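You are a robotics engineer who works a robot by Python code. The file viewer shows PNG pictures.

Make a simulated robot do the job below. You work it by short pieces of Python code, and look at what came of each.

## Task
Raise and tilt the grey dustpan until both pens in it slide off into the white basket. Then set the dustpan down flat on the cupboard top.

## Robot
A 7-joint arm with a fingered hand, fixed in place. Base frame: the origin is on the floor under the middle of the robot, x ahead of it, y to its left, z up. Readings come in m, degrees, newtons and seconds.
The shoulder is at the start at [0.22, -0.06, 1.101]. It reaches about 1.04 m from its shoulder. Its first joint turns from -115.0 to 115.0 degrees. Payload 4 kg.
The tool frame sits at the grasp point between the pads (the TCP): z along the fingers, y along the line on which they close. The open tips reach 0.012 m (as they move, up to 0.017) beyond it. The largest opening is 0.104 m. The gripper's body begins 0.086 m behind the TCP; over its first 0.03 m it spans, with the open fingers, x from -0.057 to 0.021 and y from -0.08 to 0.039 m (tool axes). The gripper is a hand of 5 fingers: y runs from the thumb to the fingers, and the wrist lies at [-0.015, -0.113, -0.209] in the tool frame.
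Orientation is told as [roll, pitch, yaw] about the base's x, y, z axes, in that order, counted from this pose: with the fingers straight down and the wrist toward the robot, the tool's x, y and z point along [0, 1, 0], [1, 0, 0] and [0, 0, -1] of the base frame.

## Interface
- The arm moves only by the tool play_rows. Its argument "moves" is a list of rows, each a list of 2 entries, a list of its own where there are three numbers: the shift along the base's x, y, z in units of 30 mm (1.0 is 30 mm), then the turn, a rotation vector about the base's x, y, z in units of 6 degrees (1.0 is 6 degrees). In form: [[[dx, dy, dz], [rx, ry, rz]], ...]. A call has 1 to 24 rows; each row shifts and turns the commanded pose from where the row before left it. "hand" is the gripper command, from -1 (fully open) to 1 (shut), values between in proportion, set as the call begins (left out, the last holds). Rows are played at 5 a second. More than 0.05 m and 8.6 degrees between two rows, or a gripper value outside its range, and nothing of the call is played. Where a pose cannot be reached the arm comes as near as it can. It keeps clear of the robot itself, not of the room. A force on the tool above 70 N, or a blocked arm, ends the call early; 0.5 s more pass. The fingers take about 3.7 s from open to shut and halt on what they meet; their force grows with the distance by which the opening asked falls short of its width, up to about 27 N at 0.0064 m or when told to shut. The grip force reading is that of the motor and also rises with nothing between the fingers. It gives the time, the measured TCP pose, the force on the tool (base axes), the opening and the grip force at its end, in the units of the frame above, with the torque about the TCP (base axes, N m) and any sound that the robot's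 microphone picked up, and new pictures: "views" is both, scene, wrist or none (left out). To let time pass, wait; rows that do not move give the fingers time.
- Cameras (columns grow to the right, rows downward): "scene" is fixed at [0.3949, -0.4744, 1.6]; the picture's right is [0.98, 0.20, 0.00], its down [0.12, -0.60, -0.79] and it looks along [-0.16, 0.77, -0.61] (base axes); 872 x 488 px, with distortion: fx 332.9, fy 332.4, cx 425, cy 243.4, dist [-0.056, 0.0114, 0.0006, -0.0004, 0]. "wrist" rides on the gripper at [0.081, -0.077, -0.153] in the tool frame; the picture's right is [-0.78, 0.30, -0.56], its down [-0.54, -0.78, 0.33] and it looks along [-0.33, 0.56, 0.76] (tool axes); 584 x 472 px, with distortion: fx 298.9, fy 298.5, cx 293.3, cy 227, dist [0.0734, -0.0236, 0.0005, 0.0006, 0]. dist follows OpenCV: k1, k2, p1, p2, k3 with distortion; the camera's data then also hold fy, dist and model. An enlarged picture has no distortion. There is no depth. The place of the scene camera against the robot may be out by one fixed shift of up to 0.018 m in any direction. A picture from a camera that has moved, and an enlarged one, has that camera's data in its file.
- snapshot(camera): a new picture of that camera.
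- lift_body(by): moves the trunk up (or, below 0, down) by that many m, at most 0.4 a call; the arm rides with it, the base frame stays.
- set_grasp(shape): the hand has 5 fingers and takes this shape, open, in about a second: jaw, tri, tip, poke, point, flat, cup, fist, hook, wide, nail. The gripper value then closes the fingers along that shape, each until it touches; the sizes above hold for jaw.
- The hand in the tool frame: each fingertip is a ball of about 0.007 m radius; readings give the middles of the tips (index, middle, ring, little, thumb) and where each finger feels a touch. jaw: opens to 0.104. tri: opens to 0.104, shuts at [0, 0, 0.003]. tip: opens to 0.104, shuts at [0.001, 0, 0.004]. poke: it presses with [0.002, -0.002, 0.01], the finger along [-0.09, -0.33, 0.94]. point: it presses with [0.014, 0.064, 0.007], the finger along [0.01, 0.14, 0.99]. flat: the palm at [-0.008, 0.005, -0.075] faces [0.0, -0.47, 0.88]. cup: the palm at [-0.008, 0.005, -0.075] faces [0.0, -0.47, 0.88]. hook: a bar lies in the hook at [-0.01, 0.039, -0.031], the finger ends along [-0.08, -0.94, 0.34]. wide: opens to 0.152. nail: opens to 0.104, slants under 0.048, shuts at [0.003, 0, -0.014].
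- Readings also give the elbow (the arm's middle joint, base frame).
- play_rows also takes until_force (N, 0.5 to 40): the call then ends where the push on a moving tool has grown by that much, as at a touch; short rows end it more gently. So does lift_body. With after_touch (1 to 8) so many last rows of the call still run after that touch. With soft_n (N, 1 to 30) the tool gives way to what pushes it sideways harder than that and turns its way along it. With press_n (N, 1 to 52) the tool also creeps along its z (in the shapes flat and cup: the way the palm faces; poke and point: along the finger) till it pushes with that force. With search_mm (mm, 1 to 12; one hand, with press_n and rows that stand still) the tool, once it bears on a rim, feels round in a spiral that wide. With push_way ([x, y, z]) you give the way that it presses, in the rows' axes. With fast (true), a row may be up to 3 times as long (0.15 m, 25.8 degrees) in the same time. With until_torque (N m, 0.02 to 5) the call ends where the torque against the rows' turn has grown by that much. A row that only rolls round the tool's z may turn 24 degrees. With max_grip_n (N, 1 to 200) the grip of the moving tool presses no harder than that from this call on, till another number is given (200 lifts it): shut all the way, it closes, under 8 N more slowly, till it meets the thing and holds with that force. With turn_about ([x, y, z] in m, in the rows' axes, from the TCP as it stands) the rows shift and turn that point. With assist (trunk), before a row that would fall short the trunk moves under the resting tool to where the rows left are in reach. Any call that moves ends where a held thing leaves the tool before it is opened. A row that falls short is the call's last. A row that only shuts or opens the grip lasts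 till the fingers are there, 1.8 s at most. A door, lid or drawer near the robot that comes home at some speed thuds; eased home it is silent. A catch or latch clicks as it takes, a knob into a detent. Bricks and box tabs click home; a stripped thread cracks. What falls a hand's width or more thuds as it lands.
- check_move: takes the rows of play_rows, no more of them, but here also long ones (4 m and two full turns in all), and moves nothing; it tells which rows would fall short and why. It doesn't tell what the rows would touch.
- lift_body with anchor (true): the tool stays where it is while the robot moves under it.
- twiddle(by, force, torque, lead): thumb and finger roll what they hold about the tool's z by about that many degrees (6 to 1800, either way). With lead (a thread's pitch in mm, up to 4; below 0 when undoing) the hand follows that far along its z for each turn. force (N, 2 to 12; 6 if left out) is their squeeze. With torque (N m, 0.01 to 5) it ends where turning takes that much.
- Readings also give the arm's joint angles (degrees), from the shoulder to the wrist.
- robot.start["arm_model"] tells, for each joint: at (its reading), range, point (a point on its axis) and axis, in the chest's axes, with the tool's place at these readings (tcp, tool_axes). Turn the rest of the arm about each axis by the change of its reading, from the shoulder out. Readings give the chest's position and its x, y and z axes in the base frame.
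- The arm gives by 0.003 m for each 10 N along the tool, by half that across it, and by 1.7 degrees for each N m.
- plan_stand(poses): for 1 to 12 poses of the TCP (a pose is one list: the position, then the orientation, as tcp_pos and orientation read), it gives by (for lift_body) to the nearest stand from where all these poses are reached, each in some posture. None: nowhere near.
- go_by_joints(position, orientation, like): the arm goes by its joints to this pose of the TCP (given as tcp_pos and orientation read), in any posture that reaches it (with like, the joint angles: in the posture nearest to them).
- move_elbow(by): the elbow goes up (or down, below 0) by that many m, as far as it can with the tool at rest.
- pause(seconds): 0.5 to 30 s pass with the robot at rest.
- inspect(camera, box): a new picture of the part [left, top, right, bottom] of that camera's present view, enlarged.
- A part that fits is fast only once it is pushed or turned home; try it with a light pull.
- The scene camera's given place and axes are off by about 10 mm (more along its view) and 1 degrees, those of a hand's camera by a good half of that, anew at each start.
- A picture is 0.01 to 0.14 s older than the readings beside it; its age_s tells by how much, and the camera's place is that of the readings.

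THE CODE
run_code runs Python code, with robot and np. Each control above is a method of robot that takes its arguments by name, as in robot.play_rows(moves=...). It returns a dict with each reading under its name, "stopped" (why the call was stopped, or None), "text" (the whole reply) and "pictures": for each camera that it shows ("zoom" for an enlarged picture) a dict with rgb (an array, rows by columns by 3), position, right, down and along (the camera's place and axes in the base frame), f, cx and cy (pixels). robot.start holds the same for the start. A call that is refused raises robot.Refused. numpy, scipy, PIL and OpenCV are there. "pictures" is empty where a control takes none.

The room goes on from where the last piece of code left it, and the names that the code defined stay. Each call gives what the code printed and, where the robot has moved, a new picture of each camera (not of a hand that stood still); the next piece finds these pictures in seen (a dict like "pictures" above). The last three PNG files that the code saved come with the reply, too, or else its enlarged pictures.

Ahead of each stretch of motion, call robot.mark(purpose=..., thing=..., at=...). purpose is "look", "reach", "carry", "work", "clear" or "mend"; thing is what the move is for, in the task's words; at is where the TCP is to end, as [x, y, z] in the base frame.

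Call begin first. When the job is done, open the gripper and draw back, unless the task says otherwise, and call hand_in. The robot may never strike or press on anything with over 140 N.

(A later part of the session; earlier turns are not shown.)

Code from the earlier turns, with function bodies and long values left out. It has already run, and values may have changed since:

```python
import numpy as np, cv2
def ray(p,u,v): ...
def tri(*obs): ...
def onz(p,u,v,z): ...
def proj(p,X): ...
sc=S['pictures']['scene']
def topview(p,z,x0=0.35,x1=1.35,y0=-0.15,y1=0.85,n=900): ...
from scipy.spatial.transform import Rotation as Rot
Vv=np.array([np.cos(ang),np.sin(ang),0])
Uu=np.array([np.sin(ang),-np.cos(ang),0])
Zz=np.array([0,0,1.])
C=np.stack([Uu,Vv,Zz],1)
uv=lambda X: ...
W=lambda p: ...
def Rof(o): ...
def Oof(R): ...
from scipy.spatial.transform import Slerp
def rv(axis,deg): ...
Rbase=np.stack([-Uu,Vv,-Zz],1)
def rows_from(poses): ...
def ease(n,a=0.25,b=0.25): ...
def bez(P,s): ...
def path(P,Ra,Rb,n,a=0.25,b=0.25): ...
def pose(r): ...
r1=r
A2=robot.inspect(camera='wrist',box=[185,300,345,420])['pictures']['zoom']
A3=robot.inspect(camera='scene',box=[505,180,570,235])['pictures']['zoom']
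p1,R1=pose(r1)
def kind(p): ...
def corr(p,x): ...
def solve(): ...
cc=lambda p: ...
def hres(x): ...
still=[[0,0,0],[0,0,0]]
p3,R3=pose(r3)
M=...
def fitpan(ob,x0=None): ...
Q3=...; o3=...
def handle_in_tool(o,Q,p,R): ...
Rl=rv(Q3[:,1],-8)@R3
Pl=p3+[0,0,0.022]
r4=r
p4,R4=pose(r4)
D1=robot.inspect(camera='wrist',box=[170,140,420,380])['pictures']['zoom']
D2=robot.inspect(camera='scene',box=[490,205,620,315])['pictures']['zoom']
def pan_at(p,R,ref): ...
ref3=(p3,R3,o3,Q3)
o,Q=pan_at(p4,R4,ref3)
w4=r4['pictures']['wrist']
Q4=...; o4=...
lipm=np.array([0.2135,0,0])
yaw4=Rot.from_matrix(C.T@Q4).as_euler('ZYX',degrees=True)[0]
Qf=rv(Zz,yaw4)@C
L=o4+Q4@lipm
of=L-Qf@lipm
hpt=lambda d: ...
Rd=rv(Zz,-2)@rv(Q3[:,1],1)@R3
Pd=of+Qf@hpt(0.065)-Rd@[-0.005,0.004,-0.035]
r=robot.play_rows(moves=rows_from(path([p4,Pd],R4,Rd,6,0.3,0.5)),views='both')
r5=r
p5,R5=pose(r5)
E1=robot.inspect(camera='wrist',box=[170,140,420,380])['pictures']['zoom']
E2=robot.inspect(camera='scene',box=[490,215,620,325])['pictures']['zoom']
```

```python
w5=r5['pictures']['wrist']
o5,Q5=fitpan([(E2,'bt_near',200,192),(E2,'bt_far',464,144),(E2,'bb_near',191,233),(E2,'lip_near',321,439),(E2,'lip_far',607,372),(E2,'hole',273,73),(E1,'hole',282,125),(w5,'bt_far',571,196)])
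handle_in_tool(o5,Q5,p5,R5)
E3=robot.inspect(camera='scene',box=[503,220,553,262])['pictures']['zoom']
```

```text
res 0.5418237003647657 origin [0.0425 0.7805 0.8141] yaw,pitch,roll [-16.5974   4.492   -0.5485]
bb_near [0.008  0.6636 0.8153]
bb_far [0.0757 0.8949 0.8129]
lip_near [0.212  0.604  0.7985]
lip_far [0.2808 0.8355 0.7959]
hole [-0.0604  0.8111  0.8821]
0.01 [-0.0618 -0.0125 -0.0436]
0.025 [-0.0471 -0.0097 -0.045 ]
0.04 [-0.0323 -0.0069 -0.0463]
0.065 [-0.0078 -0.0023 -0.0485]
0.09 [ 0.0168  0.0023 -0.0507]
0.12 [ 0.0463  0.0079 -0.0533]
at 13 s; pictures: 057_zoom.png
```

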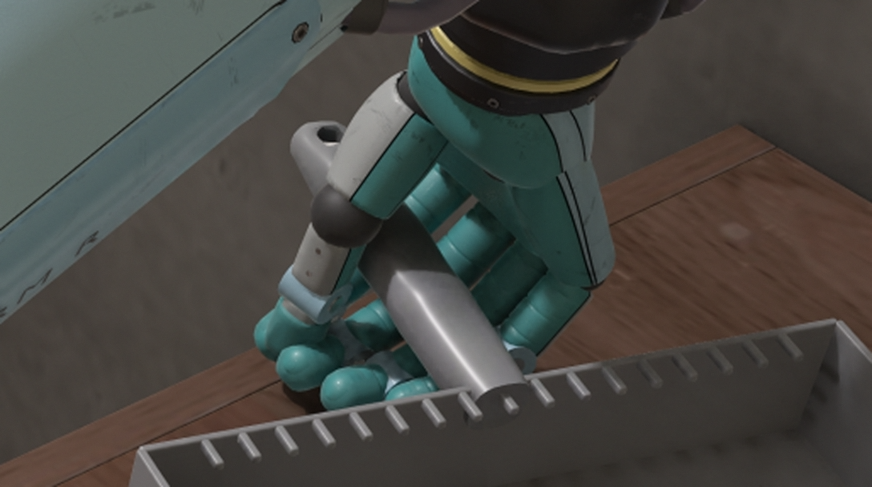

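```python
Pe=p5+R5@[0,0.004,-0.017]
robot.mark(purpose='mend',thing='grey dustpan',at=Pe.round(4).tolist())
r=robot.play_rows(moves=rows_from(path([p5,Pe],R5,R5,8,0.3,0)),hand=0.05,views='both')
print(r['text']);r6=r
p6,R6=pose(r6)
F1=robot.inspect(camera='wrist',box=[170,140,420,380])['pictures']['zoom']
F2=robot.inspect(camera='scene',box=[490,215,620,325])['pictures']['zoom']
```

```text
clock: 16.3
tcp_pos: [0.5422, 0.573, 0.8389]
orientation: [13.4, 31.5, 46.9]
ft_force: [-0.2, -0.8, -0.1]
wrist_torque: [-0.04, -0.03, 0.03]
opening: 0.0494
grip_force: 0.1
shape: jaw
fingertips: [[0.0052, 0.0313, 0.004], [-0.0106, 0.0314, 0.0042], [-0.0272, 0.0334, -0.0001], [-0.0418, 0.034, -0.0119], [0.0002, -0.0332, 0.0029]]
joint angles: [-42.9, 63.2, 28.5, 69.7, -22.5, 44.2, 31.1]
elbow: [0.4895, 0.2231, 1.2612]
joints allow a turn about the tool's z of: [70.0, -90.0]
trunk travel left (down, up): [-0.636, 0.274]
chest position: [0.2212, 0.0015, 1.0992]
chest axes: [[1.0, 0.0, -0.0009], [0.0, 1.0, -0.0008], [0.0009, 0.0008, 1.0]]
at 16 s; pictures: scene, wrist, 059_zoom.png, 060_zoom.png
```

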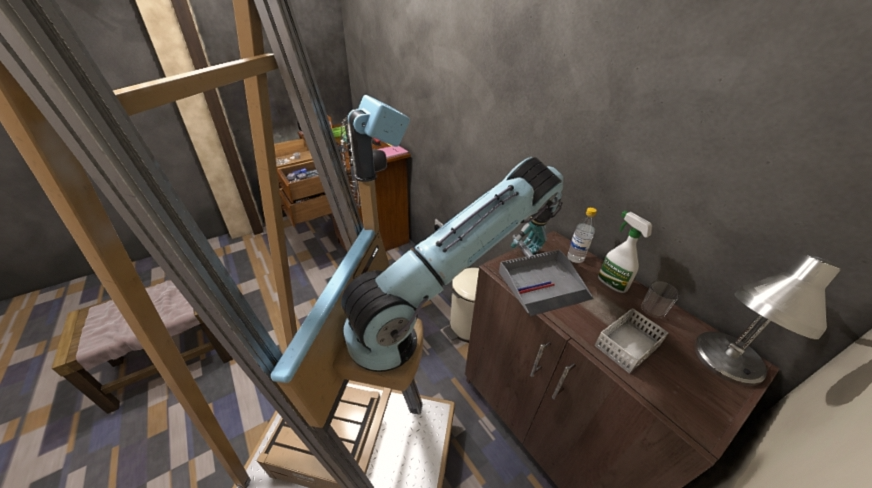

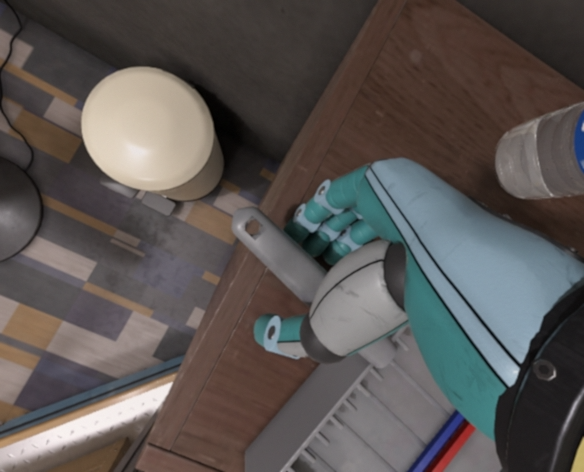

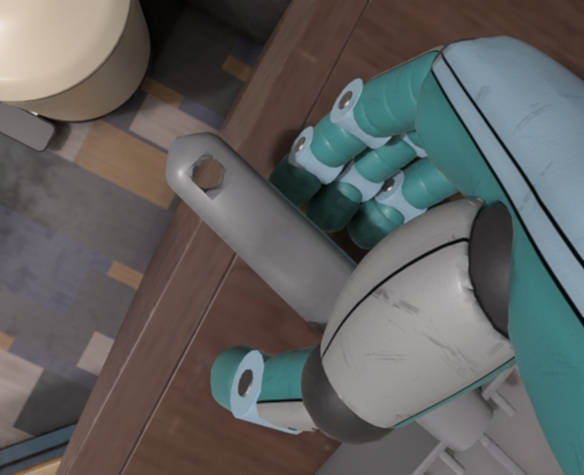

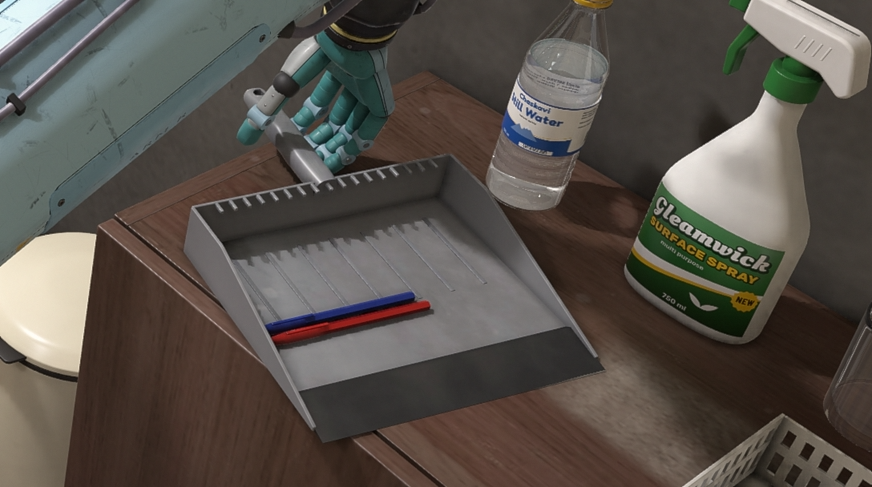

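```python
w6=r6['pictures']['wrist']
o6,Q6=fitpan([(F2,'bt_near',192,207),(F2,'bt_far',451,154),(F2,'bb_near',184,250),(F2,'lip_near',323,443),(F2,'lip_far',604,370),(F2,'hole',257,92),(F1,'hole',207,174),(w6,'bb_near',244,450)])
handle_in_tool(o6,Q6,p6,R6)
yaw6=Rot.from_matrix(C.T@Q6).as_euler('ZYX',degrees=True)[0]
def Rhook(theta,lean=0,twist=0): return rv(Zz,yaw6+twist)@rv(Vv,5.3+lean)@rv(Uu,-theta)@Rbase
Rh=Rhook(-15)
Ph=o6+Q6@hpt(0.056)-Rh@[-0.014,0.016,-0.05]
Rv=Rhook(-2)
Pv=o6+Q6@hpt(0.058)-Rv@[-0.014,0.0,0.035]
print(uv(Ph),uv(Pv),Oof(Rh))
ss=ease(9,0.3,0.3)
sl=Slerp([0,1],Rot.from_matrix([R6,Rv]))
ps=[(bez([p6,p6-0.03*R6[:,2],Pv],s),sl(min(1,s)).as_matrix()) for s in ss]
def dist_handle(P,o,Q):
    a=o+Q@hpt(0);d=Q@(hpt(1)-hpt(0));d/=np.linalg.norm(d)
    return np.linalg.norm(np.cross(P-a,d),axis=-1)
for p,R in ps:
    T=p+np.vstack([r6['fingertips'],[[-0.054,0.04,-0.028]]])@R.T
    print(uv(p),dist_handle(T,o6,Q6)-0.021,((T-o6)@Q6)[-1])
rows=rows_from(ps)
print(robot.check_move(moves=rows+rows_from([(Pv,Rv),(Ph,Rh)]))['text'])
for yaw in (15,25):
  for t in (0,25,40):
    Q=rv(Zz,yaw)@rv(Vv,t)@C@Q6.T
    Pp=W([0.43,0.748,0.868])+Q@(Ph-(o6+Q6@[0.2135,-0.047,0]))
    print(yaw,t,uv(Pp),'wrist',uv(Pp+Q@Rh@[-0.015,-0.113,-0.209]),robot.check_move(moves=rows_from([(p6,R6),(Ph,Rh),(Ph+W([0.02,-0.03,0.1]),Rh),(Pp,Q@Rh)]))['text'].split('\n')[0])
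```

```text
res 0.9304417967339627 origin [0.0416 0.7773 0.7988] yaw,pitch,roll [-15.8017   0.5773   0.7811]
bb_near [0.0087 0.6599 0.7971]
bb_far [0.0733 0.8921 0.8003]
lip_near [0.2141 0.603  0.795 ]
lip_far [0.2798 0.8354 0.7979]
hole [-0.0663  0.8064  0.8593]
0.01 [-0.0624 -0.0112 -0.0105]
0.025 [-0.0477 -0.008  -0.0109]
0.04 [-0.033  -0.0048 -0.0113]
0.065 [-0.0085  0.0006 -0.0119]
0.09 [ 0.016   0.0059 -0.0126]
0.12 [ 0.0455  0.0124 -0.0133]
[-0.0308  0.7945  0.795 ] [-0.0246  0.7941  0.8822] [  5.4858 -14.9344  27.0805]
[-0.0314  0.7882  0.8389] [0.0107 0.0136 0.0168 0.0187 0.0169 0.0301] [-0.0307  0.0493  0.0308]
[-0.0311  0.7891  0.8403] [0.0097 0.0126 0.016  0.0184 0.0165 0.0303] [-0.0302  0.0501  0.0333]
[-0.03    0.7915  0.8446] [0.0073 0.0102 0.0142 0.018  0.0155 0.0311] [-0.0285  0.052   0.0408]
[-0.0285  0.7947  0.8515] [0.0059 0.0085 0.0132 0.019  0.015  0.0337] [-0.0257  0.0539  0.053 ]
[-0.0271  0.7969  0.8587] [0.0073 0.0093 0.0144 0.0217 0.0157 0.0374] [-0.0228  0.054   0.0656]
[-0.0261  0.7978  0.8655] [0.0107 0.012  0.0171 0.0254 0.0174 0.0416] [-0.0199  0.0523  0.0778]
[-0.0253  0.7975  0.8721] [0.0151 0.0158 0.0207 0.0296 0.0198 0.0461] [-0.0171  0.0487  0.0893]
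[-0.0248  0.796   0.8778] [0.0194 0.0197 0.0244 0.0337 0.0225 0.0504] [-0.0147  0.0437  0.0994]
[-0.0246  0.7947  0.8811] [0.022  0.0221 0.0267 0.0363 0.0244 0.0531] [-0.0133  0.04    0.1052]
[-0.0246  0.7941  0.8822] [0.0229 0.023  0.0275 0.0372 0.0251 0.054 ] [-0.0128  0.0386  0.107 ]
every row is in reach
fingertips at the last pose, as now bent (base frame): [[0.573, 0.597, 0.8], [0.581, 0.583, 0.798], [0.589, 0.568, 0.801], [0.595, 0.553, 0.811], [0.52, 0.564, 0.784]]
15 0 [0.1407 0.7158 0.8635] wrist [0.2105 0.5679 1.0365] every row is in reach
15 25 [0.1649 0.7223 0.9855] wrist [0.3027 0.5926 1.13  ] every row is in reach
15 40 [0.2029 0.7325 1.0495] wrist [0.3736 0.6116 1.1633] every row is in reach
25 0 [0.1507 0.6661 0.8635] wrist [0.2451 0.5326 1.0365] every row is in reach
25 25 [0.1734 0.6767 0.9855] wrist [0.3316 0.5729 1.13  ] every row is in reach
25 40 [0.2091 0.6933 1.0495] wrist [0.3981 0.6039 1.1633] every row is in reach
at 16 s; pictures: scene, wrist
```

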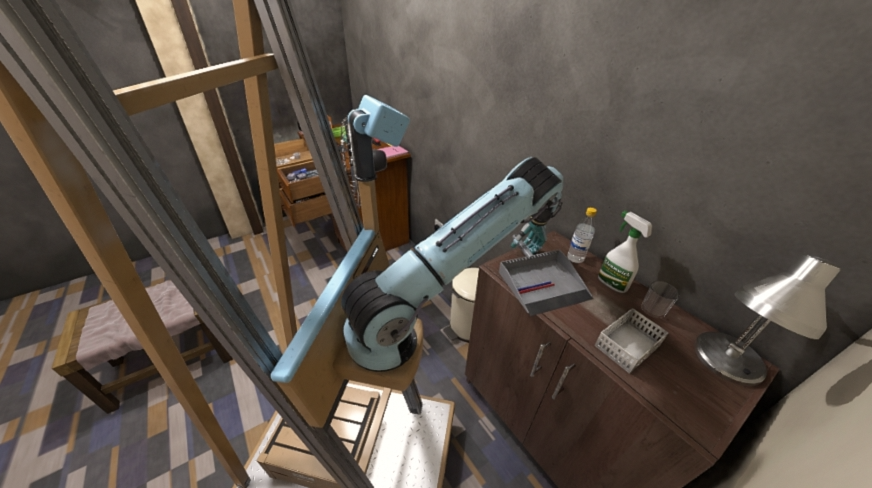

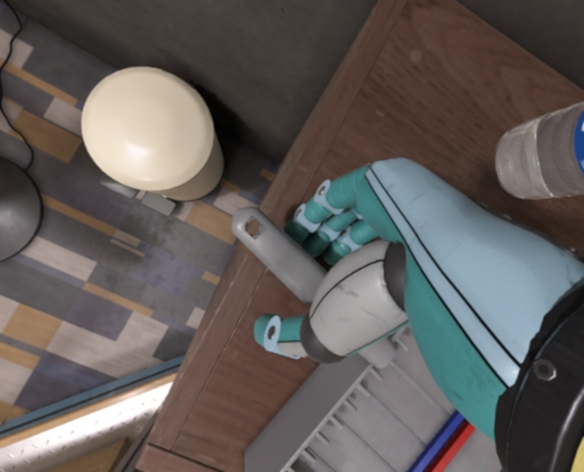

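```python
Rv=Rhook(-8)
Pv=o6+Q6@hpt(0.058)-Rv@[-0.014,-0.004,0.033]
ss=ease(9,0.25,0.25)
sl=Slerp([0,1],Rot.from_matrix([R6,Rv]))
ps=[(bez([p6,p6-0.03*R6[:,2],Pv],s),sl(min(1,s)).as_matrix()) for s in ss]
robot.mark(purpose='mend',thing='grey dustpan',at=Ph.round(4).tolist())
r=robot.play_rows(moves=rows_from(ps))
print(r['stopped'])
r=robot.set_grasp(shape='hook')
print(r['text']);r7=r
p7,R7=pose(r7)
G1=robot.inspect(camera='wrist',box=[170,100,450,380])['pictures']['zoom']
G2=robot.inspect(camera='scene',box=[490,200,570,275])['pictures']['zoom']
```

```text
None
clock: 20.6
tcp_pos: [0.5541, 0.5724, 0.8807]
orientation: [5.2, -7.9, 27.8]
ft_force: [-0.7, -0.3, 0.3]
wrist_torque: [0.02, -0.03, -0.02]
opening: 0.0398
grip_force: 0.1
shape: hook
fingertips: [[0.008, 0.0353, -0.0151], [-0.01, 0.0406, -0.0082], [-0.0287, 0.0334, -0.0151], [-0.0464, 0.025, -0.0291], [0.0481, 0.0488, -0.0412]]
joint angles: [-94.5, 54.8, -39.6, 98.9, -28.5, -2.1, 81.6]
elbow: [0.2202, 0.3054, 1.3193]
trunk travel left (down, up): [-0.636, 0.274]
chest position: [0.2209, 0.0016, 1.0993]
chest axes: [[1.0, 0.0, -0.0006], [0.0, 1.0, -0.0009], [0.0006, 0.0009, 1.0]]
at 21 s; pictures: scene, wrist, 072_zoom.png, 073_zoom.png
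```

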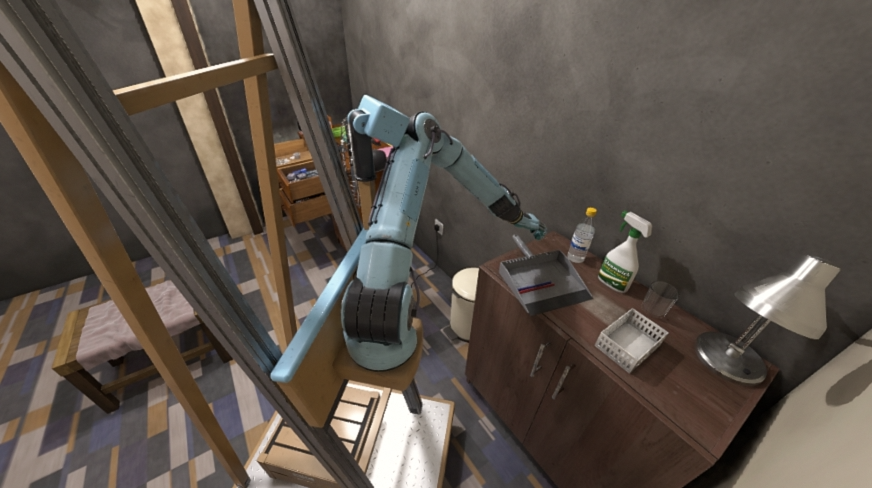

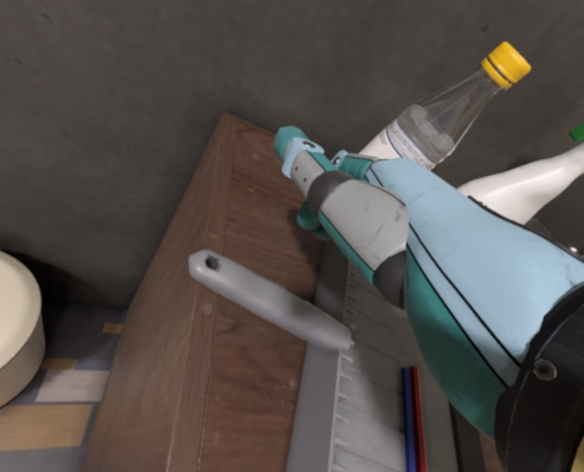

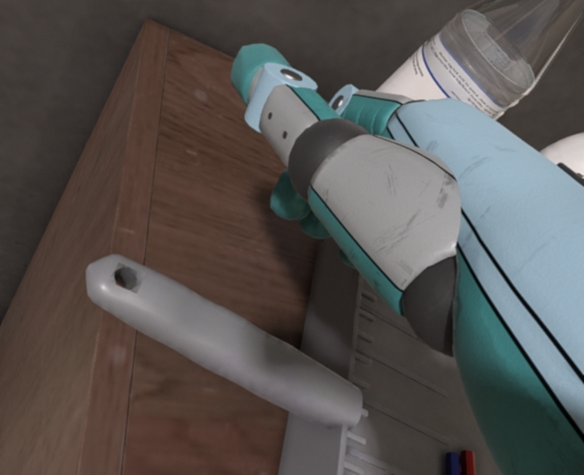

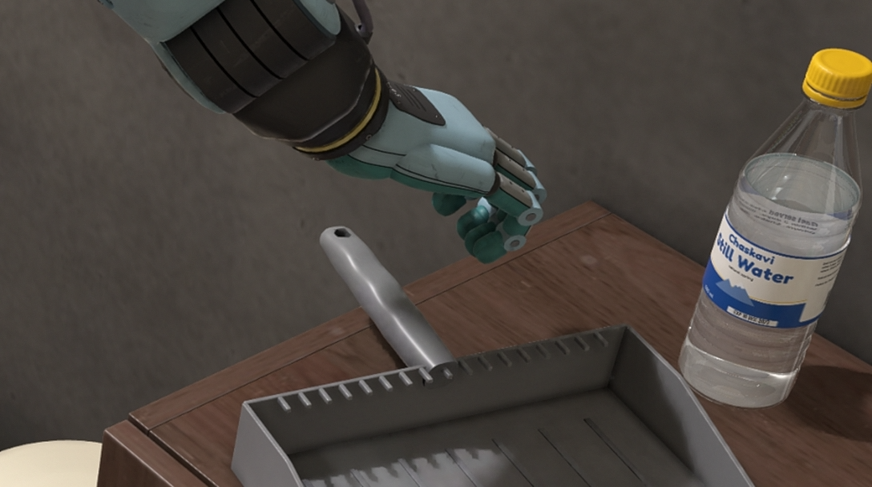

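```python
w1=r1['pictures']['wrist'];w7=seen['wrist']
tl=lambda P,p,R:(P-p)@R
mcp=tl(tri((cc(A3),338,208),(cc(w1),328,339))[0],p1,R1);ip=tl(tri((cc(A3),304,291),(cc(A2),345,200))[0],p1,R1)
print('jaw thumb mcp',mcp,'ip',ip,'tip',r1['fingertips'][4],'ball r',29/2899*np.linalg.norm(p1-sc['position'])*0.9)
l1=np.linalg.norm(ip-r1['fingertips'][4]);l2=np.linalg.norm(mcp-ip);print(l1,l2)
def tray(pic,a,b,p,R):
    o,d=ray(cc(pic),a,b);return (o-p)@R,d@R
npalm=np.array([0,-0.47,0.88]);palm=np.array([-0.008,0.005,-0.075]);fw=np.array([0,0.88,0.47])
pf=lambda P:np.array([P[0],(P-palm)@fw,(P-palm)@npalm])
for nm,(a,b) in {'tip':(258,72),'ip':(283,100),'mcp':(335,165),'cmc':(455,305),'idxPIP':(342,101)}.items():
    o,d=tray(G1,a,b,p7,R7)
    print(nm)
    for t in np.arange(0.09,0.2,0.015):
        P=o+t*d;print('  ',round(t,3),P,pf(P),round(np.linalg.norm(P-r7['fingertips'][4]),4))
for nm,(a,b) in {'lPIP':(533,216),'lDIP':(515,244),'lMCP':(488,181)}.items():
    o,d=tray(G2,a,b,p7,R7)
    for x_ in(-0.054,-0.058):
        P=o+d*(x_-o[0])/d[0];print(nm,P,pf(P))
print([pf(np.array(t)) for t in r7['fingertips']],G1['f'])
G3=robot.inspect(camera='scene',box=[515,207,555,243])['pictures']['zoom']
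o7,Q7=fitpan([(F2,'bt_near',192,207),(F2,'bt_far',451,154),(F2,'bb_near',184,250),(F2,'lip_near',323,443),(F2,'lip_far',604,370),(G2,'hole',342,232),(G2,'bt_near',243,403),(G2,'bt_far',627,324),(F1,'hole',207,174),(G1,'hole',126,278)])
```

```text
jaw thumb mcp [ 0.0021 -0.0423 -0.0531] ip [ 0.0014 -0.0442 -0.0176] tip [0.0004, -0.0391, 0.0032] ball r 0.011177224996081621
0.021421443392404954 0.03560004819478424
tip
   0.09 [ 0.0617 -0.0113 -0.0953] [ 0.0617 -0.0238 -0.0102] 0.0819
   0.105 [ 0.0592 -0.0001 -0.0856] [ 0.0592 -0.0094 -0.0069] 0.0669
   0.12 [ 0.0567  0.0111 -0.0759] [ 0.0567  0.005  -0.0036] 0.0519
   0.135 [ 0.0542  0.0223 -0.0662] [ 0.0542  0.0193 -0.0003] 0.0369
   0.15 [ 0.0518  0.0334 -0.0565] [0.0518 0.0337 0.003 ] 0.022
   0.165 [ 0.0493  0.0446 -0.0468] [0.0493 0.0481 0.0063] 0.0071
   0.18 [ 0.0468  0.0558 -0.037 ] [0.0468 0.0625 0.0095] 0.0082
   0.195 [ 0.0443  0.0669 -0.0273] [0.0443 0.0769 0.0128] 0.0231
ip
   0.09 [ 0.0556 -0.0129 -0.0953] [ 0.0556 -0.0253 -0.0095] 0.0824
   0.105 [ 0.0521 -0.002  -0.0856] [ 0.0521 -0.0111 -0.006 ] 0.0676
   0.12 [ 0.0486  0.0089 -0.0759] [ 0.0486  0.003  -0.0026] 0.0528
   0.135 [ 0.0452  0.0198 -0.0662] [0.0452 0.0172 0.0008] 0.0384
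   0.15 [ 0.0417  0.0307 -0.0565] [0.0417 0.0313 0.0042] 0.0245
   0.165 [ 0.0382  0.0416 -0.0468] [0.0382 0.0455 0.0076] 0.0135
   0.18 [ 0.0347  0.0525 -0.0371] [0.0347 0.0596 0.011 ] 0.0145
   0.195 [ 0.0312  0.0634 -0.0274] [0.0312 0.0738 0.0144] 0.0263
mcp
   0.09 [ 0.0424 -0.0182 -0.0958] [ 0.0424 -0.0302 -0.0074] 0.0866
   0.105 [ 0.0367 -0.0082 -0.0862] [ 0.0367 -0.0169 -0.0037] 0.0735
   0.12 [ 0.031   0.0018 -0.0766] [ 0.031  -0.0035  0.0001] 0.0612
   0.135 [ 0.0253  0.0119 -0.067 ] [0.0253 0.0098 0.0038] 0.0505
   0.15 [ 0.0196  0.0219 -0.0574] [0.0196 0.0231 0.0076] 0.0424
   0.165 [ 0.014   0.0319 -0.0478] [0.014  0.0365 0.0113] 0.0387
   0.18 [ 0.0083  0.0419 -0.0381] [0.0083 0.0498 0.0151] 0.0405
   0.195 [ 0.0026  0.0519 -0.0285] [0.0026 0.0631 0.0188] 0.0473
cmc
   0.09 [ 0.0173 -0.0337 -0.1025] [ 0.0173 -0.047  -0.006 ] 0.1073
   0.105 [ 0.0074 -0.0263 -0.094 ] [ 0.0074 -0.0365 -0.002 ] 0.1004
   0.12 [-0.0025 -0.0189 -0.0854] [-0.0025 -0.0259  0.002 ] 0.0954
   0.135 [-0.0124 -0.0115 -0.0769] [-0.0124 -0.0154  0.006 ] 0.0926
   0.15 [-0.0223 -0.0041 -0.0684] [-0.0223 -0.0049  0.01  ] 0.0921
   0.165 [-0.0322  0.0034 -0.0599] [-0.0322  0.0056  0.014 ] 0.0941
   0.18 [-0.042   0.0108 -0.0514] [-0.042   0.0162  0.018 ] 0.0984
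   0.195 [-0.0519  0.0182 -0.0429] [-0.0519  0.0267  0.022 ] 0.1046
idxPIP
   0.09 [ 0.048  -0.0107 -0.1013] [ 0.048  -0.0262 -0.0158] 0.0846
   0.105 [ 0.0432  0.0006 -0.0926] [ 0.0432 -0.0122 -0.0134] 0.0707
   0.12 [ 0.0384  0.0118 -0.0839] [ 0.0384  0.0018 -0.0111] 0.0573
   0.135 [ 0.0337  0.0231 -0.0753] [ 0.0337  0.0158 -0.0087] 0.045
   0.15 [ 0.0289  0.0343 -0.0666] [ 0.0289  0.0298 -0.0064] 0.0349
   0.165 [ 0.0242  0.0456 -0.0579] [ 0.0242  0.0438 -0.004 ] 0.0293
   0.18 [ 0.0194  0.0569 -0.0492] [ 0.0194  0.0578 -0.0017] 0.0309
   0.195 [ 0.0146  0.0681 -0.0405] [0.0146 0.0718 0.0007] 0.0386
lPIP [-0.054   0.0487 -0.0499] [-0.054   0.0502  0.0016]
lPIP [-0.058   0.0455 -0.0544] [-0.058   0.0454 -0.0009]
lDIP [-0.054   0.0406 -0.032 ] [-0.054   0.0515  0.0211]
lDIP [-0.058   0.0375 -0.0366] [-0.058   0.0467  0.0185]
lMCP [-0.054   0.0164 -0.0868] [-0.054   0.0045 -0.0157]
lMCP [-0.058   0.0134 -0.0911] [-0.058  -0.0002 -0.0181]
[array([0.008 , 0.0548, 0.0385]), array([-0.01  ,  0.0627,  0.0421]), array([-0.0287,  0.0531,  0.0394]), array([-0.0464,  0.0392,  0.031 ]), array([0.0481, 0.0544, 0.0092])] 514.0
res 0.6933443813007564 origin [0.0418 0.7762 0.7998] yaw,pitch,roll [-15.9031   0.3795   0.1323]
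bb_near [0.0087 0.6588 0.7995]
bb_far [0.0738 0.8909 0.7999]
lip_near [0.2141 0.6015 0.7981]
lip_far [0.2802 0.8338 0.7983]
hole [-0.066   0.8061  0.8599]
at 21 s; pictures: 075_zoom.png
```

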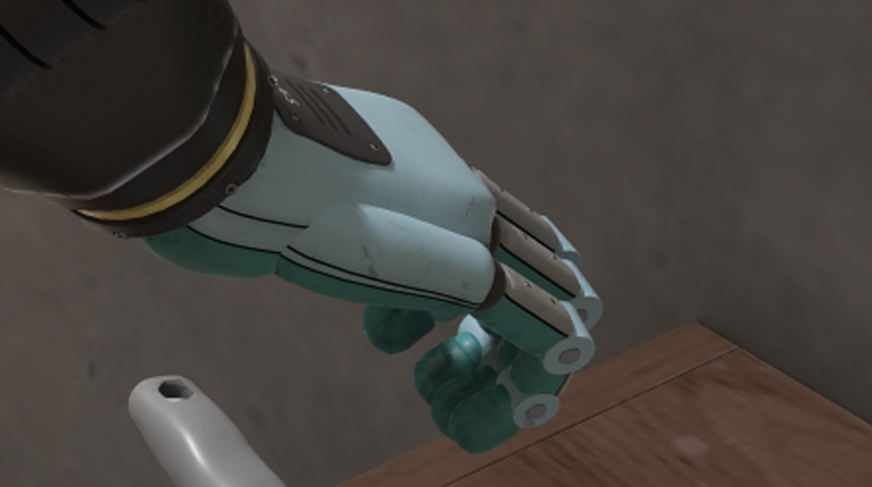

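```python
npalm=npalm/np.linalg.norm(npalm);fw=fw/np.linalg.norm(fw)
PF=np.stack([[1,0,0],fw,npalm],1)
fromp=lambda a:palm+np.array(a)@PF.T
unit=lambda a:np.array(a,float)/np.linalg.norm(a)
def frame(a,b):
    a=unit(a);b=unit(b-a*(a@b));return np.stack([a,b,np.cross(a,b)],1)
hw=Q7@(hpt(1)-hpt(0))
tl_=np.radians(10)
Rh=frame(hw,-Zz)@frame(PF@[1,0.17,0.11],PF@[0,np.sin(tl_),np.cos(tl_)]).T
Ph=o7+Q7@hpt(0.024)-Rh@fromp([-0.046,0.014,0.019])
print(uv(Ph),Oof(Rh),'wrist',uv(Ph+Rh@[-0.015,-0.113,-0.209]),'cam',uv(Ph+Rh@[0.081,-0.077,-0.153]))
HP=np.vstack([r7['fingertips'],fromp([[0.029,0.002,0.0016],[0.041,0.034,0.005],[-0.058,-0.02,0],[-0.05,-0.05,0.008],[-0.059,0.05,0.02]])])
ss=ease(10,0.25,0.5)
sl=Slerp([0,1],Rot.from_matrix([R7,Rh]))
ps=[(bez([p7,Ph+Rh@PF@[0.004,0.012,-0.04],Ph],s),sl(min(1,s/0.85)).as_matrix()) for s in ss]
for p,R in ps:
    T=p+HP@R.T
    print(dist_handle(T[:7],o7,Q7)-0.021,T[:5,2].min()-0.808)
print((T[7:]-o7)@Q7)
rows=rows_from(ps)
print(robot.check_move(moves=rows)['text'])
```

```text
[-0.0436  0.8004  0.8059] [ 14.1583 -19.5554  32.2544] wrist [-0.0155  0.6175  0.9556] cam [-0.1107  0.683   0.9386]
[0.0419 0.041  0.041  0.0482 0.0703 0.0843 0.0737] 0.0854712742386603
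[0.0405 0.0399 0.0395 0.0461 0.0689 0.0819 0.0718] 0.08334990200758541
[0.0366 0.0371 0.0353 0.04   0.0645 0.0748 0.0661] 0.07697570703199597
[0.0304 0.0328 0.0291 0.0303 0.0566 0.0629 0.0562] 0.06631699350448639
[0.0243 0.0291 0.0238 0.0213 0.0479 0.0508 0.0457] 0.05561182083856553
[0.0186 0.026  0.0196 0.0133 0.0382 0.0389 0.0344] 0.044857145066670046
[0.0141 0.0238 0.0171 0.0077 0.0286 0.0287 0.0236] 0.03513310390020741
[0.0115 0.0227 0.0164 0.0051 0.0205 0.0216 0.0148] 0.027073721426907782
[0.011  0.0229 0.0167 0.0045 0.0148 0.017  0.0083] 0.021081454347603112
[0.0112 0.0232 0.0172 0.0048 0.0114 0.0147 0.0044] 0.01748060299022669
[0.0113 0.0234 0.0174 0.005  0.0103 0.014  0.0031] 0.016279404019468813
[[-0.0025 -0.028   0.0639]
 [-0.0064 -0.0598  0.0621]
 [-0.0182  0.0368  0.0347]]
every row is in reach
fingertips at the last pose, as now bent (base frame): [[0.562, 0.609, 0.833], [0.578, 0.6, 0.824], [0.582, 0.579, 0.824], [0.585, 0.555, 0.829], [0.545, 0.638, 0.872]]
at 21 s; pictures: scene, wrist
```

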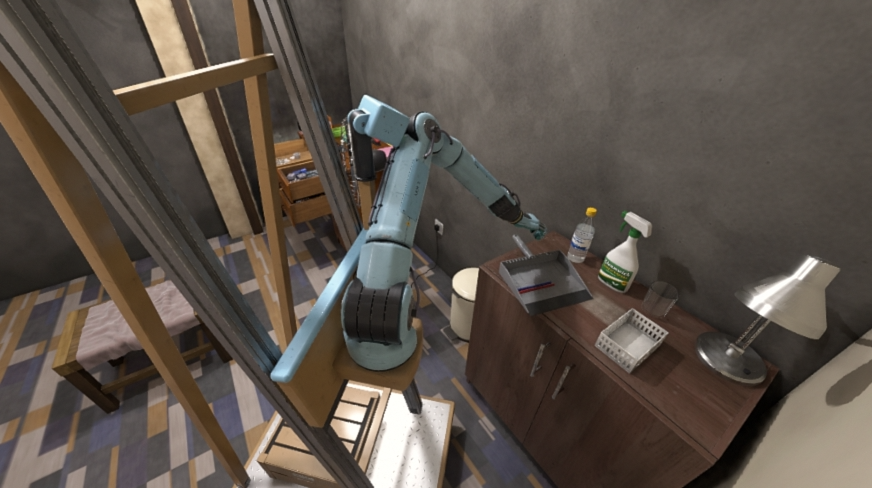

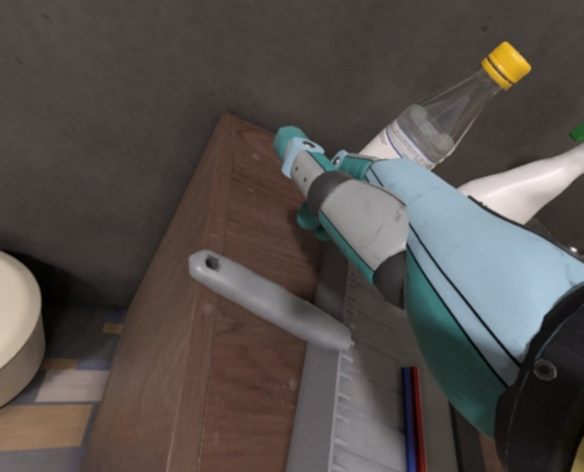

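```python
robot.mark(purpose='reach',thing='grey dustpan',at=Ph.round(4).tolist())
r=robot.play_rows(moves=rows,views='both')
print(r['text']);r8=r
p8,R8=pose(r8)
print(uv(p8),uv(Ph))
H1=robot.inspect(camera='wrist',box=[170,100,450,380])['pictures']['zoom']
H2=robot.inspect(camera='scene',box=[490,210,570,280])['pictures']['zoom']
def handle_in_palm(o,Q,p,R):
    for d in (0.0,0.024,0.05,0.08,0.11):
        print(d,pf((o+Q@hpt(d)-p)@R))
handle_in_palm(o7,Q7,p8,R8)
```

```text
clock: 24.1
tcp_pos: [0.5419, 0.5896, 0.8071]
orientation: [14.4, -19.6, 32.0]
ft_force: [-0.7, -0.4, -0.6]
wrist_torque: [0.02, 0.03, 0.02]
opening: 0.0399
grip_force: 0.0
shape: hook
fingertips: [[0.0082, 0.0331, -0.017], [-0.0094, 0.0363, -0.0107], [-0.0283, 0.0317, -0.0155], [-0.0459, 0.0206, -0.0293], [0.0499, 0.048, -0.0424]]
joint angles: [-87.7, 61.3, -26.9, 103.2, 17.8, -32.2, 35.9]
elbow: [0.2531, 0.3303, 1.2739]
joints allow a turn about the tool's z of: [20.0, -270.0]
trunk travel left (down, up): [-0.636, 0.274]
chest position: [0.2209, 0.0016, 1.0994]
chest axes: [[1.0, 0.0, -0.0007], [0.0, 1.0, -0.0009], [0.0007, 0.0009, 1.0]]
[-0.0435  0.7996  0.8071] [-0.0436  0.8004  0.8059]
0.0 [-0.0775  0.0112  0.0171]
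0.024 [-0.0539  0.0152  0.0198]
0.05 [-0.0283  0.0195  0.0228]
0.08 [0.0012 0.0244 0.0261]
0.11 [0.0308 0.0294 0.0295]
at 24 s; pictures: scene, wrist, 079_zoom.png, 080_zoom.png
```

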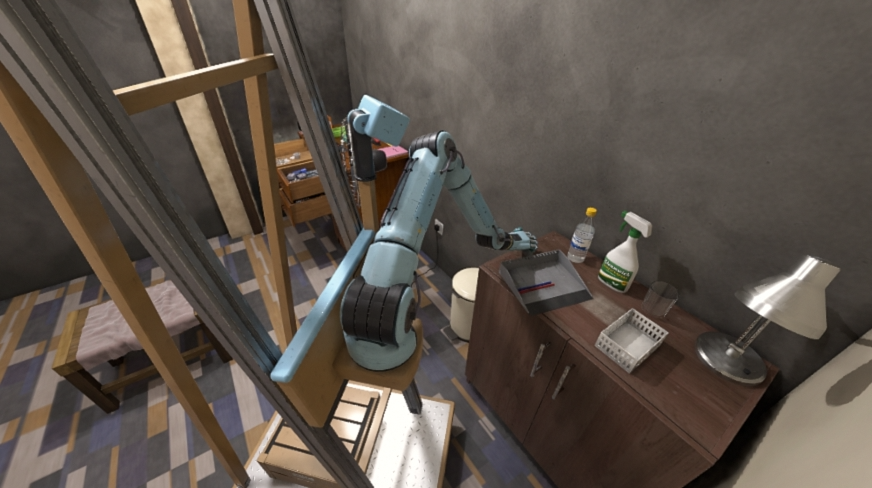

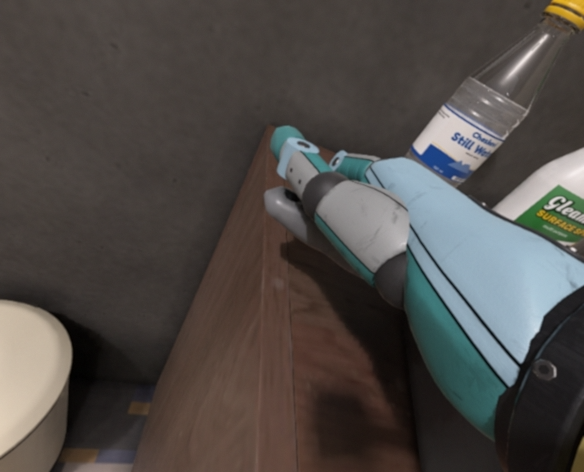

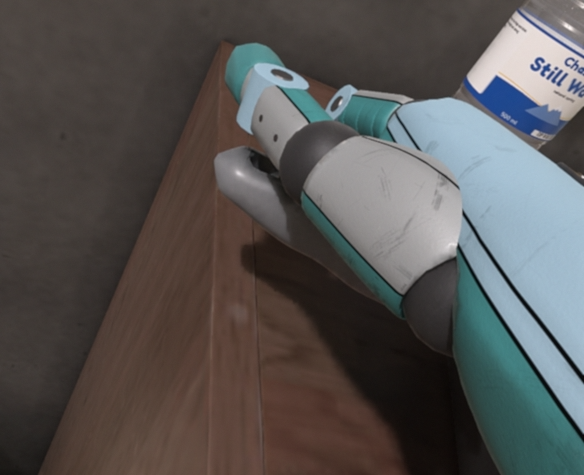

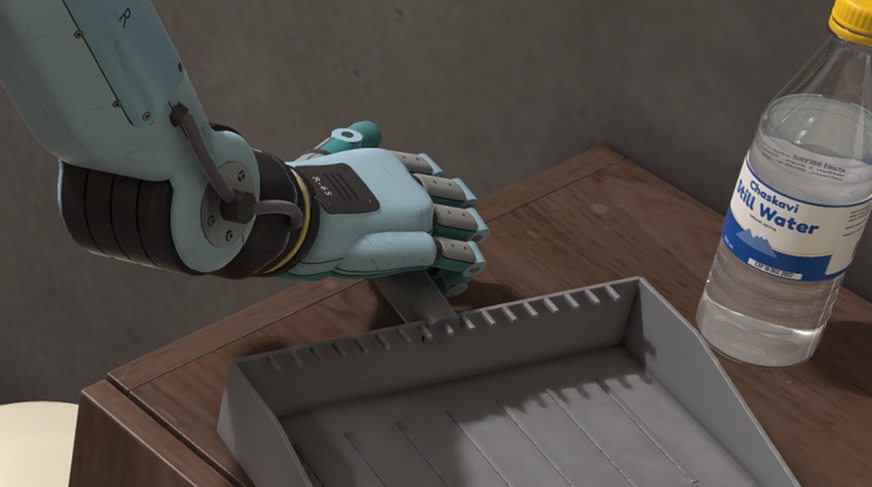

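```python
Ps=p8+R8@PF@[-0.003,-0.008,0.0058]
robot.mark(purpose='reach',thing='grey dustpan',at=Ps.round(4).tolist())
r=robot.play_rows(moves=rows_from(path([p8,p8+R8@PF@[-0.0015,-0.002,0.005],Ps],R8,R8,3,0,0)))
print(r['text'])
r=robot.play_rows(moves=[still],hand=-0.3,views='both')
print(r['text']);r9=r
p9,R9=pose(r9)
print([pf(np.array(t)) for t in r9['fingertips']])
handle_in_palm(o7,Q7,p9,R9)
I1=robot.inspect(camera='wrist',box=[170,100,450,380])['pictures']['zoom']
I2=robot.inspect(camera='scene',box=[490,210,570,280])['pictures']['zoom']
```

```text
clock: 25.4
tcp_pos: [0.5349, 0.5837, 0.8007]
orientation: [14.2, -19.6, 32.3]
ft_force: [0.6, 1.4, 1.4]
wrist_torque: [-0.06, 0.01, 0.05]
opening: 0.0399
grip_force: 0.0
shape: hook
fingertips: [[0.0082, 0.0331, -0.017], [-0.0094, 0.0363, -0.0107], [-0.0283, 0.0317, -0.0155], [-0.0459, 0.0206, -0.0293], [0.0499, 0.048, -0.0424]]
touch: [-, -, -, [-0.0504, 0.0296, -0.0615], -]
joint angles: [-88.0, 61.5, -26.7, 104.3, 18.1, -33.3, 35.9]
elbow: [0.2505, 0.3286, 1.2708]
joints allow a turn about the tool's z of: [20.0, -260.0]
trunk travel left (down, up): [-0.636, 0.274]
chest position: [0.2209, 0.0016, 1.0994]
chest axes: [[1.0, 0.0, -0.0007], [0.0, 1.0, -0.0009], [0.0007, 0.0009, 1.0]]
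clock: 27.7
tcp_pos: [0.5344, 0.5842, 0.8004]
orientation: [14.3, -19.5, 32.1]
ft_force: [0.1, -1.0, -1.0]
mean force: [0.42, 0.48, 0.38]
wrist_torque: [0.01, 0.03, 0.0]
opening: 0.0248
grip_force: 1.0
shape: hook
fingertips: [[0.0074, 0.0114, -0.0304], [-0.0102, 0.0155, -0.0253], [-0.0267, 0.0099, -0.0297], [-0.0454, 0.0127, -0.0371], [0.0451, 0.0502, -0.0418]]
touch: [[0.0082, 0.0154, -0.0345], -, -, [-0.0498, 0.022, -0.0642], -]
joint angles: [-88.1, 61.6, -26.7, 104.3, 18.3, -33.4, 36.0]
elbow: [0.2529, 0.3297, 1.2719]
joints allow a turn about the tool's z of: [20.0, -260.0]
trunk travel left (down, up): [-0.636, 0.274]
chest position: [0.2209, 0.0016, 1.0994]
chest axes: [[1.0, 0.0, -0.0007], [0.0, 1.0, -0.001], [0.0007, 0.001, 1.0]]
[array([0.0074, 0.0267, 0.0363]), array([-0.0102,  0.0327,  0.0389]), array([-0.0267,  0.0257,  0.0376]), array([-0.0454,  0.0246,  0.0298]), array([0.0451, 0.0555, 0.008 ])]
0.0 [-0.0762  0.0193  0.0095]
0.024 [-0.0526  0.0233  0.0122]
0.05 [-0.027   0.0276  0.015 ]
0.08 [0.0025 0.0326 0.0184]
0.11 [0.0321 0.0375 0.0217]
at 28 s; pictures: scene, wrist, 084_zoom.png, 085_zoom.png
```

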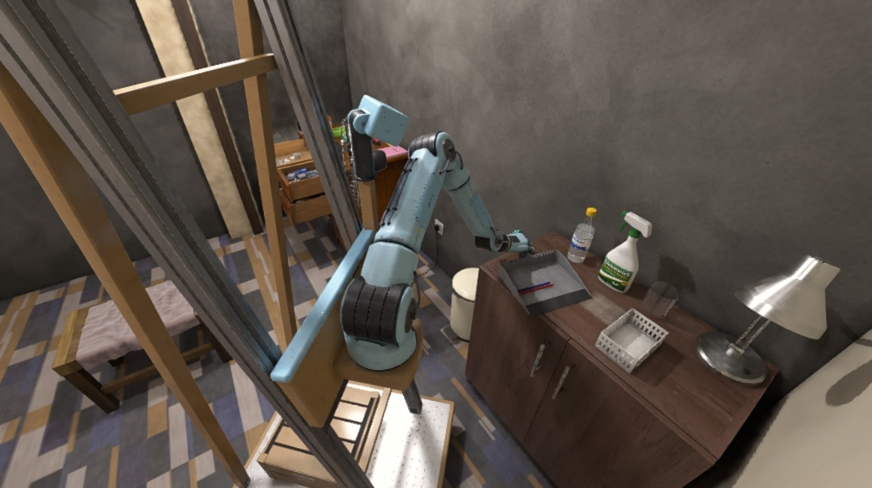

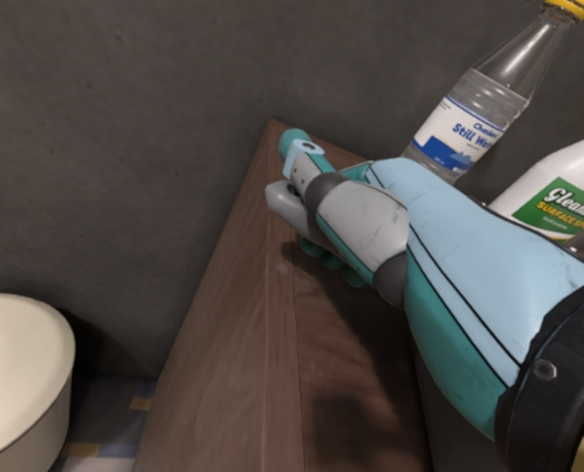

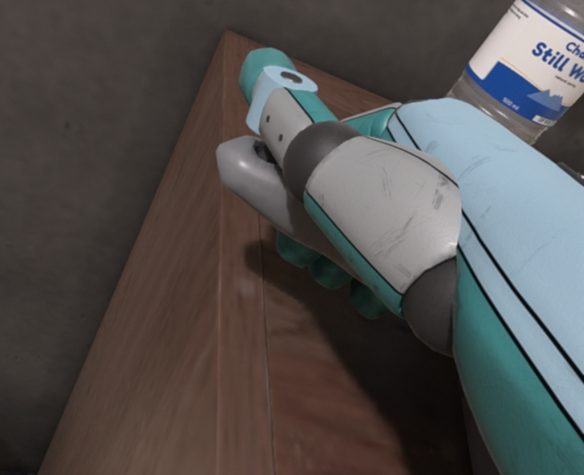

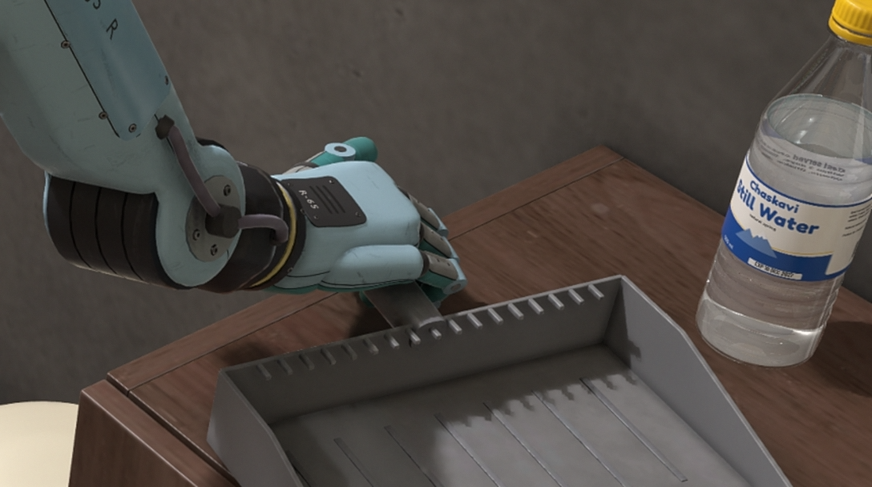

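```python
r=robot.play_rows(moves=[still],hand=1,views='both')
print(r['text']);r10=r
p10,R10=pose(r10)
def show(r):
    print('tips',[pf(np.array(t)) for t in r['fingertips']])
    if r.get('touch') is not None: print('touch',[pf(np.array(t)) if isinstance(t,(list,np.ndarray)) else None for t in r['touch']])
show(r10)
J1=robot.inspect(camera='wrist',box=[220,130,420,330])['pictures']['zoom']
J2=robot.inspect(camera='scene',box=[490,215,620,325])['pictures']['zoom']
```

```text
clock: 28.9
tcp_pos: [0.5363, 0.5845, 0.8007]
orientation: [14.4, -19.5, 32.1]
ft_force: [0.1, 1.1, 0.0]
mean force: [-0.28, 0.31, -0.12]
wrist_torque: [0.06, 0.04, 0.07]
opening: 0.0198
grip_force: 19.5
shape: hook
fingertips: [[0.0079, 0.0082, -0.0335], [-0.0096, 0.0087, -0.033], [-0.0264, 0.0058, -0.0363], [-0.045, 0.0071, -0.042], [0.0409, 0.0525, -0.044]]
touch: [[0.0069, 0.0095, -0.0381], -, -, [-0.0437, 0.0108, -0.0457], [0.0281, 0.0016, -0.0614]]
joint angles: [-88.0, 61.6, -26.6, 104.3, 18.2, -33.4, 36.0]
elbow: [0.2529, 0.3297, 1.2719]
joints allow a turn about the tool's z of: [20.0, -260.0]
trunk travel left (down, up): [-0.636, 0.274]
chest position: [0.2209, 0.0017, 1.0994]
chest axes: [[1.0, 0.0, -0.0007], [0.0, 1.0, -0.001], [0.0007, 0.001, 1.0]]
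tips [array([0.0079, 0.0224, 0.0351]), array([-0.0096,  0.0231,  0.0353]), array([-0.0264,  0.0189,  0.0338]), array([-0.045 ,  0.0174,  0.0281]), array([0.0409, 0.0565, 0.005 ])]
touch [array([0.0069, 0.0214, 0.0304]), None, None, array([-0.0437,  0.0189,  0.0231]), array([0.0281, 0.0034, 0.0136])]
at 29 s; pictures: scene, wrist, 088_zoom.png, 089_zoom.png
```

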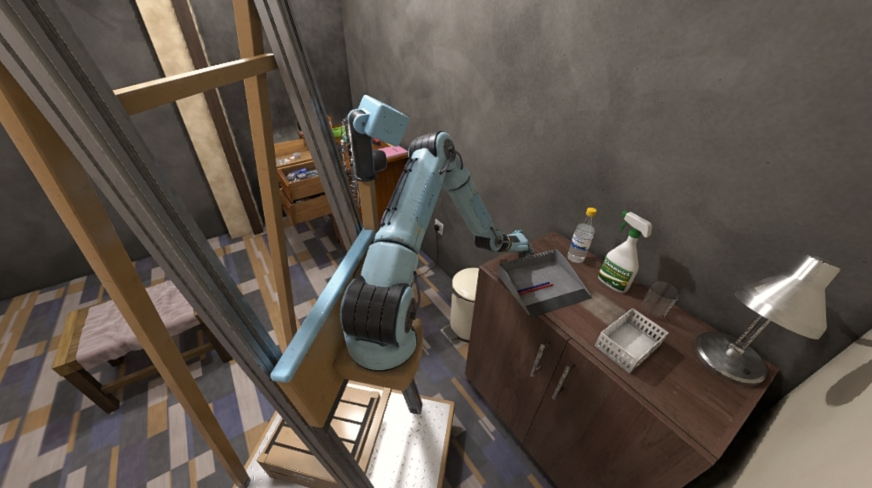

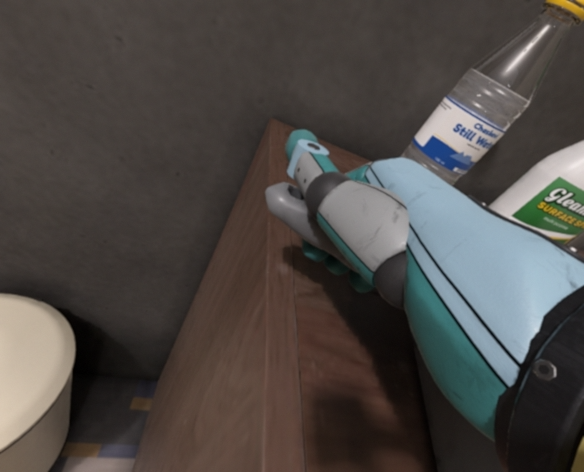

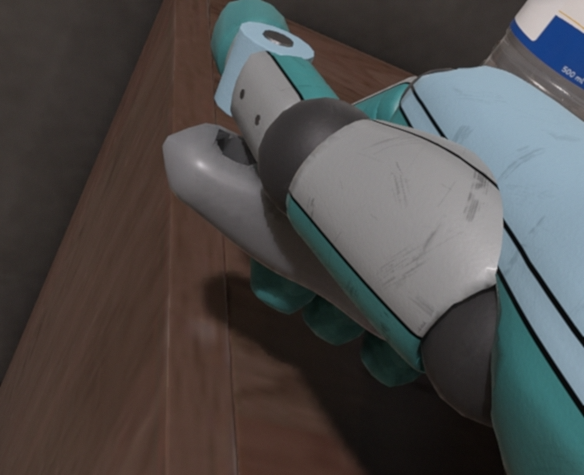

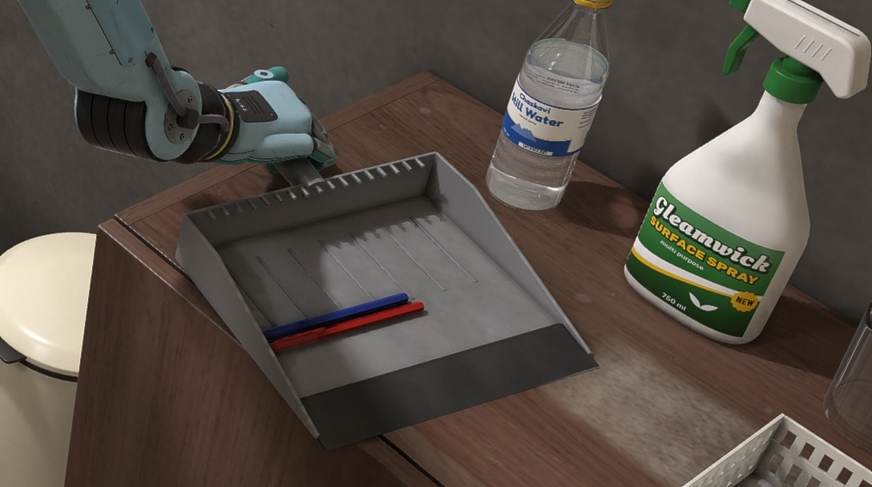

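```python
o10,Q10=fitpan([(J2,'bt_near',186,213),(J2,'bt_far',437,152),(J2,'bb_near',176,257),(J2,'lip_near',326,451),(J2,'lip_far',598,365),(J1,'hole',238,146)])
handle_in_palm(o10,Q10,p10,R10)
ref10=(p10,R10,o10,Q10)
Rl=rv(Q10[:,1],-4)@R10
Pl=p10+[0,0,0.025]
robot.mark(purpose='carry',thing='grey dustpan',at=W([0.14,0.68,0.89]).round(3).tolist())
r=robot.play_rows(moves=rows_from(path([p10,Pl],R10,Rl,5,0.4,0.3)),views='both')
print(r['text']);r11=r;show(r)
p11,R11=pose(r11)
K1=robot.inspect(camera='wrist',box=[220,130,420,330])['pictures']['zoom']
K2=robot.inspect(camera='scene',box=[490,215,620,325])['pictures']['zoom']
o,Q=pan_at(p11,R11,ref10)
for k in M: print(k,proj(cc(K2),o+Q@M[k])[0].round())
```

```text
res 0.6218826414238375 origin [0.0402 0.7635 0.8015] yaw,pitch,roll [-12.887    0.523   -0.1163]
bb_near [0.0133 0.6446 0.8017]
bb_far [0.066  0.8798 0.8012]
lip_near [0.2214 0.5982 0.7998]
lip_far [0.2751 0.8336 0.7989]
hole [-0.0689  0.7879  0.8619]
0.0 [-0.075   0.0049  0.0102]
0.024 [-0.0512  0.0077  0.013 ]
0.05 [-0.0254  0.0107  0.0161]
0.08 [0.0043 0.0141 0.0197]
0.11 [0.034  0.0176 0.0232]
clock: 30.5
tcp_pos: [0.5356, 0.5847, 0.8251]
orientation: [10.0, -19.4, 33.7]
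ft_force: [0.0, -0.6, -2.5]
wrist_torque: [0.38, 0.16, 0.05]
opening: 0.0133
grip_force: 27.2
shape: hook
fingertips: [[0.0068, 0.0024, -0.0379], [-0.0096, 0.0025, -0.0394], [-0.0269, 0.0008, -0.044], [-0.0435, 0.0021, -0.0449], [0.0486, 0.049, -0.0428]]
touch: [[0.008, 0.0026, -0.043], [-0.0095, 0.0038, -0.0459], [-0.026, 0.001, -0.0482], [-0.0429, 0.0027, -0.0503], [0.0292, 0.0024, -0.0619]]
joint angles: [-91.0, 59.4, -30.0, 104.3, 20.2, -28.2, 32.0]
elbow: [0.2307, 0.3201, 1.2832]
joints allow a turn about the tool's z of: [20.0, -280.0]
trunk travel left (down, up): [-0.636, 0.274]
chest position: [0.2209, 0.0017, 1.0994]
chest axes: [[1.0, 0.0, -0.0007], [0.0, 1.0, -0.001], [0.0007, 0.001, 1.0]]
tips [array([0.0068, 0.0152, 0.0339]), array([-0.0096,  0.0146,  0.0326]), array([-0.0269,  0.0109,  0.0293]), array([-0.0435,  0.0116,  0.0279]), array([0.0486, 0.054 , 0.0077])]
touch [array([0.008 , 0.013 , 0.0294]), array([-0.0095,  0.0127,  0.0262]), array([-0.026 ,  0.0091,  0.0255]), array([-0.0429,  0.0096,  0.0229]), array([0.0292, 0.0039, 0.0128])]
hole [244.  71.]
bt_far [441. 120.]
bt_near [186. 181.]
bb_near [180. 229.]
bb_far [428. 167.]
lip_far [618. 321.]
lip_near [339. 404.]
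knee_near [221. 216.]
hend [233.  68.]
blue [413. 259.]
red [430. 266.]
at 30 s; pictures: scene, wrist, 092_zoom.png, 093_zoom.png
```

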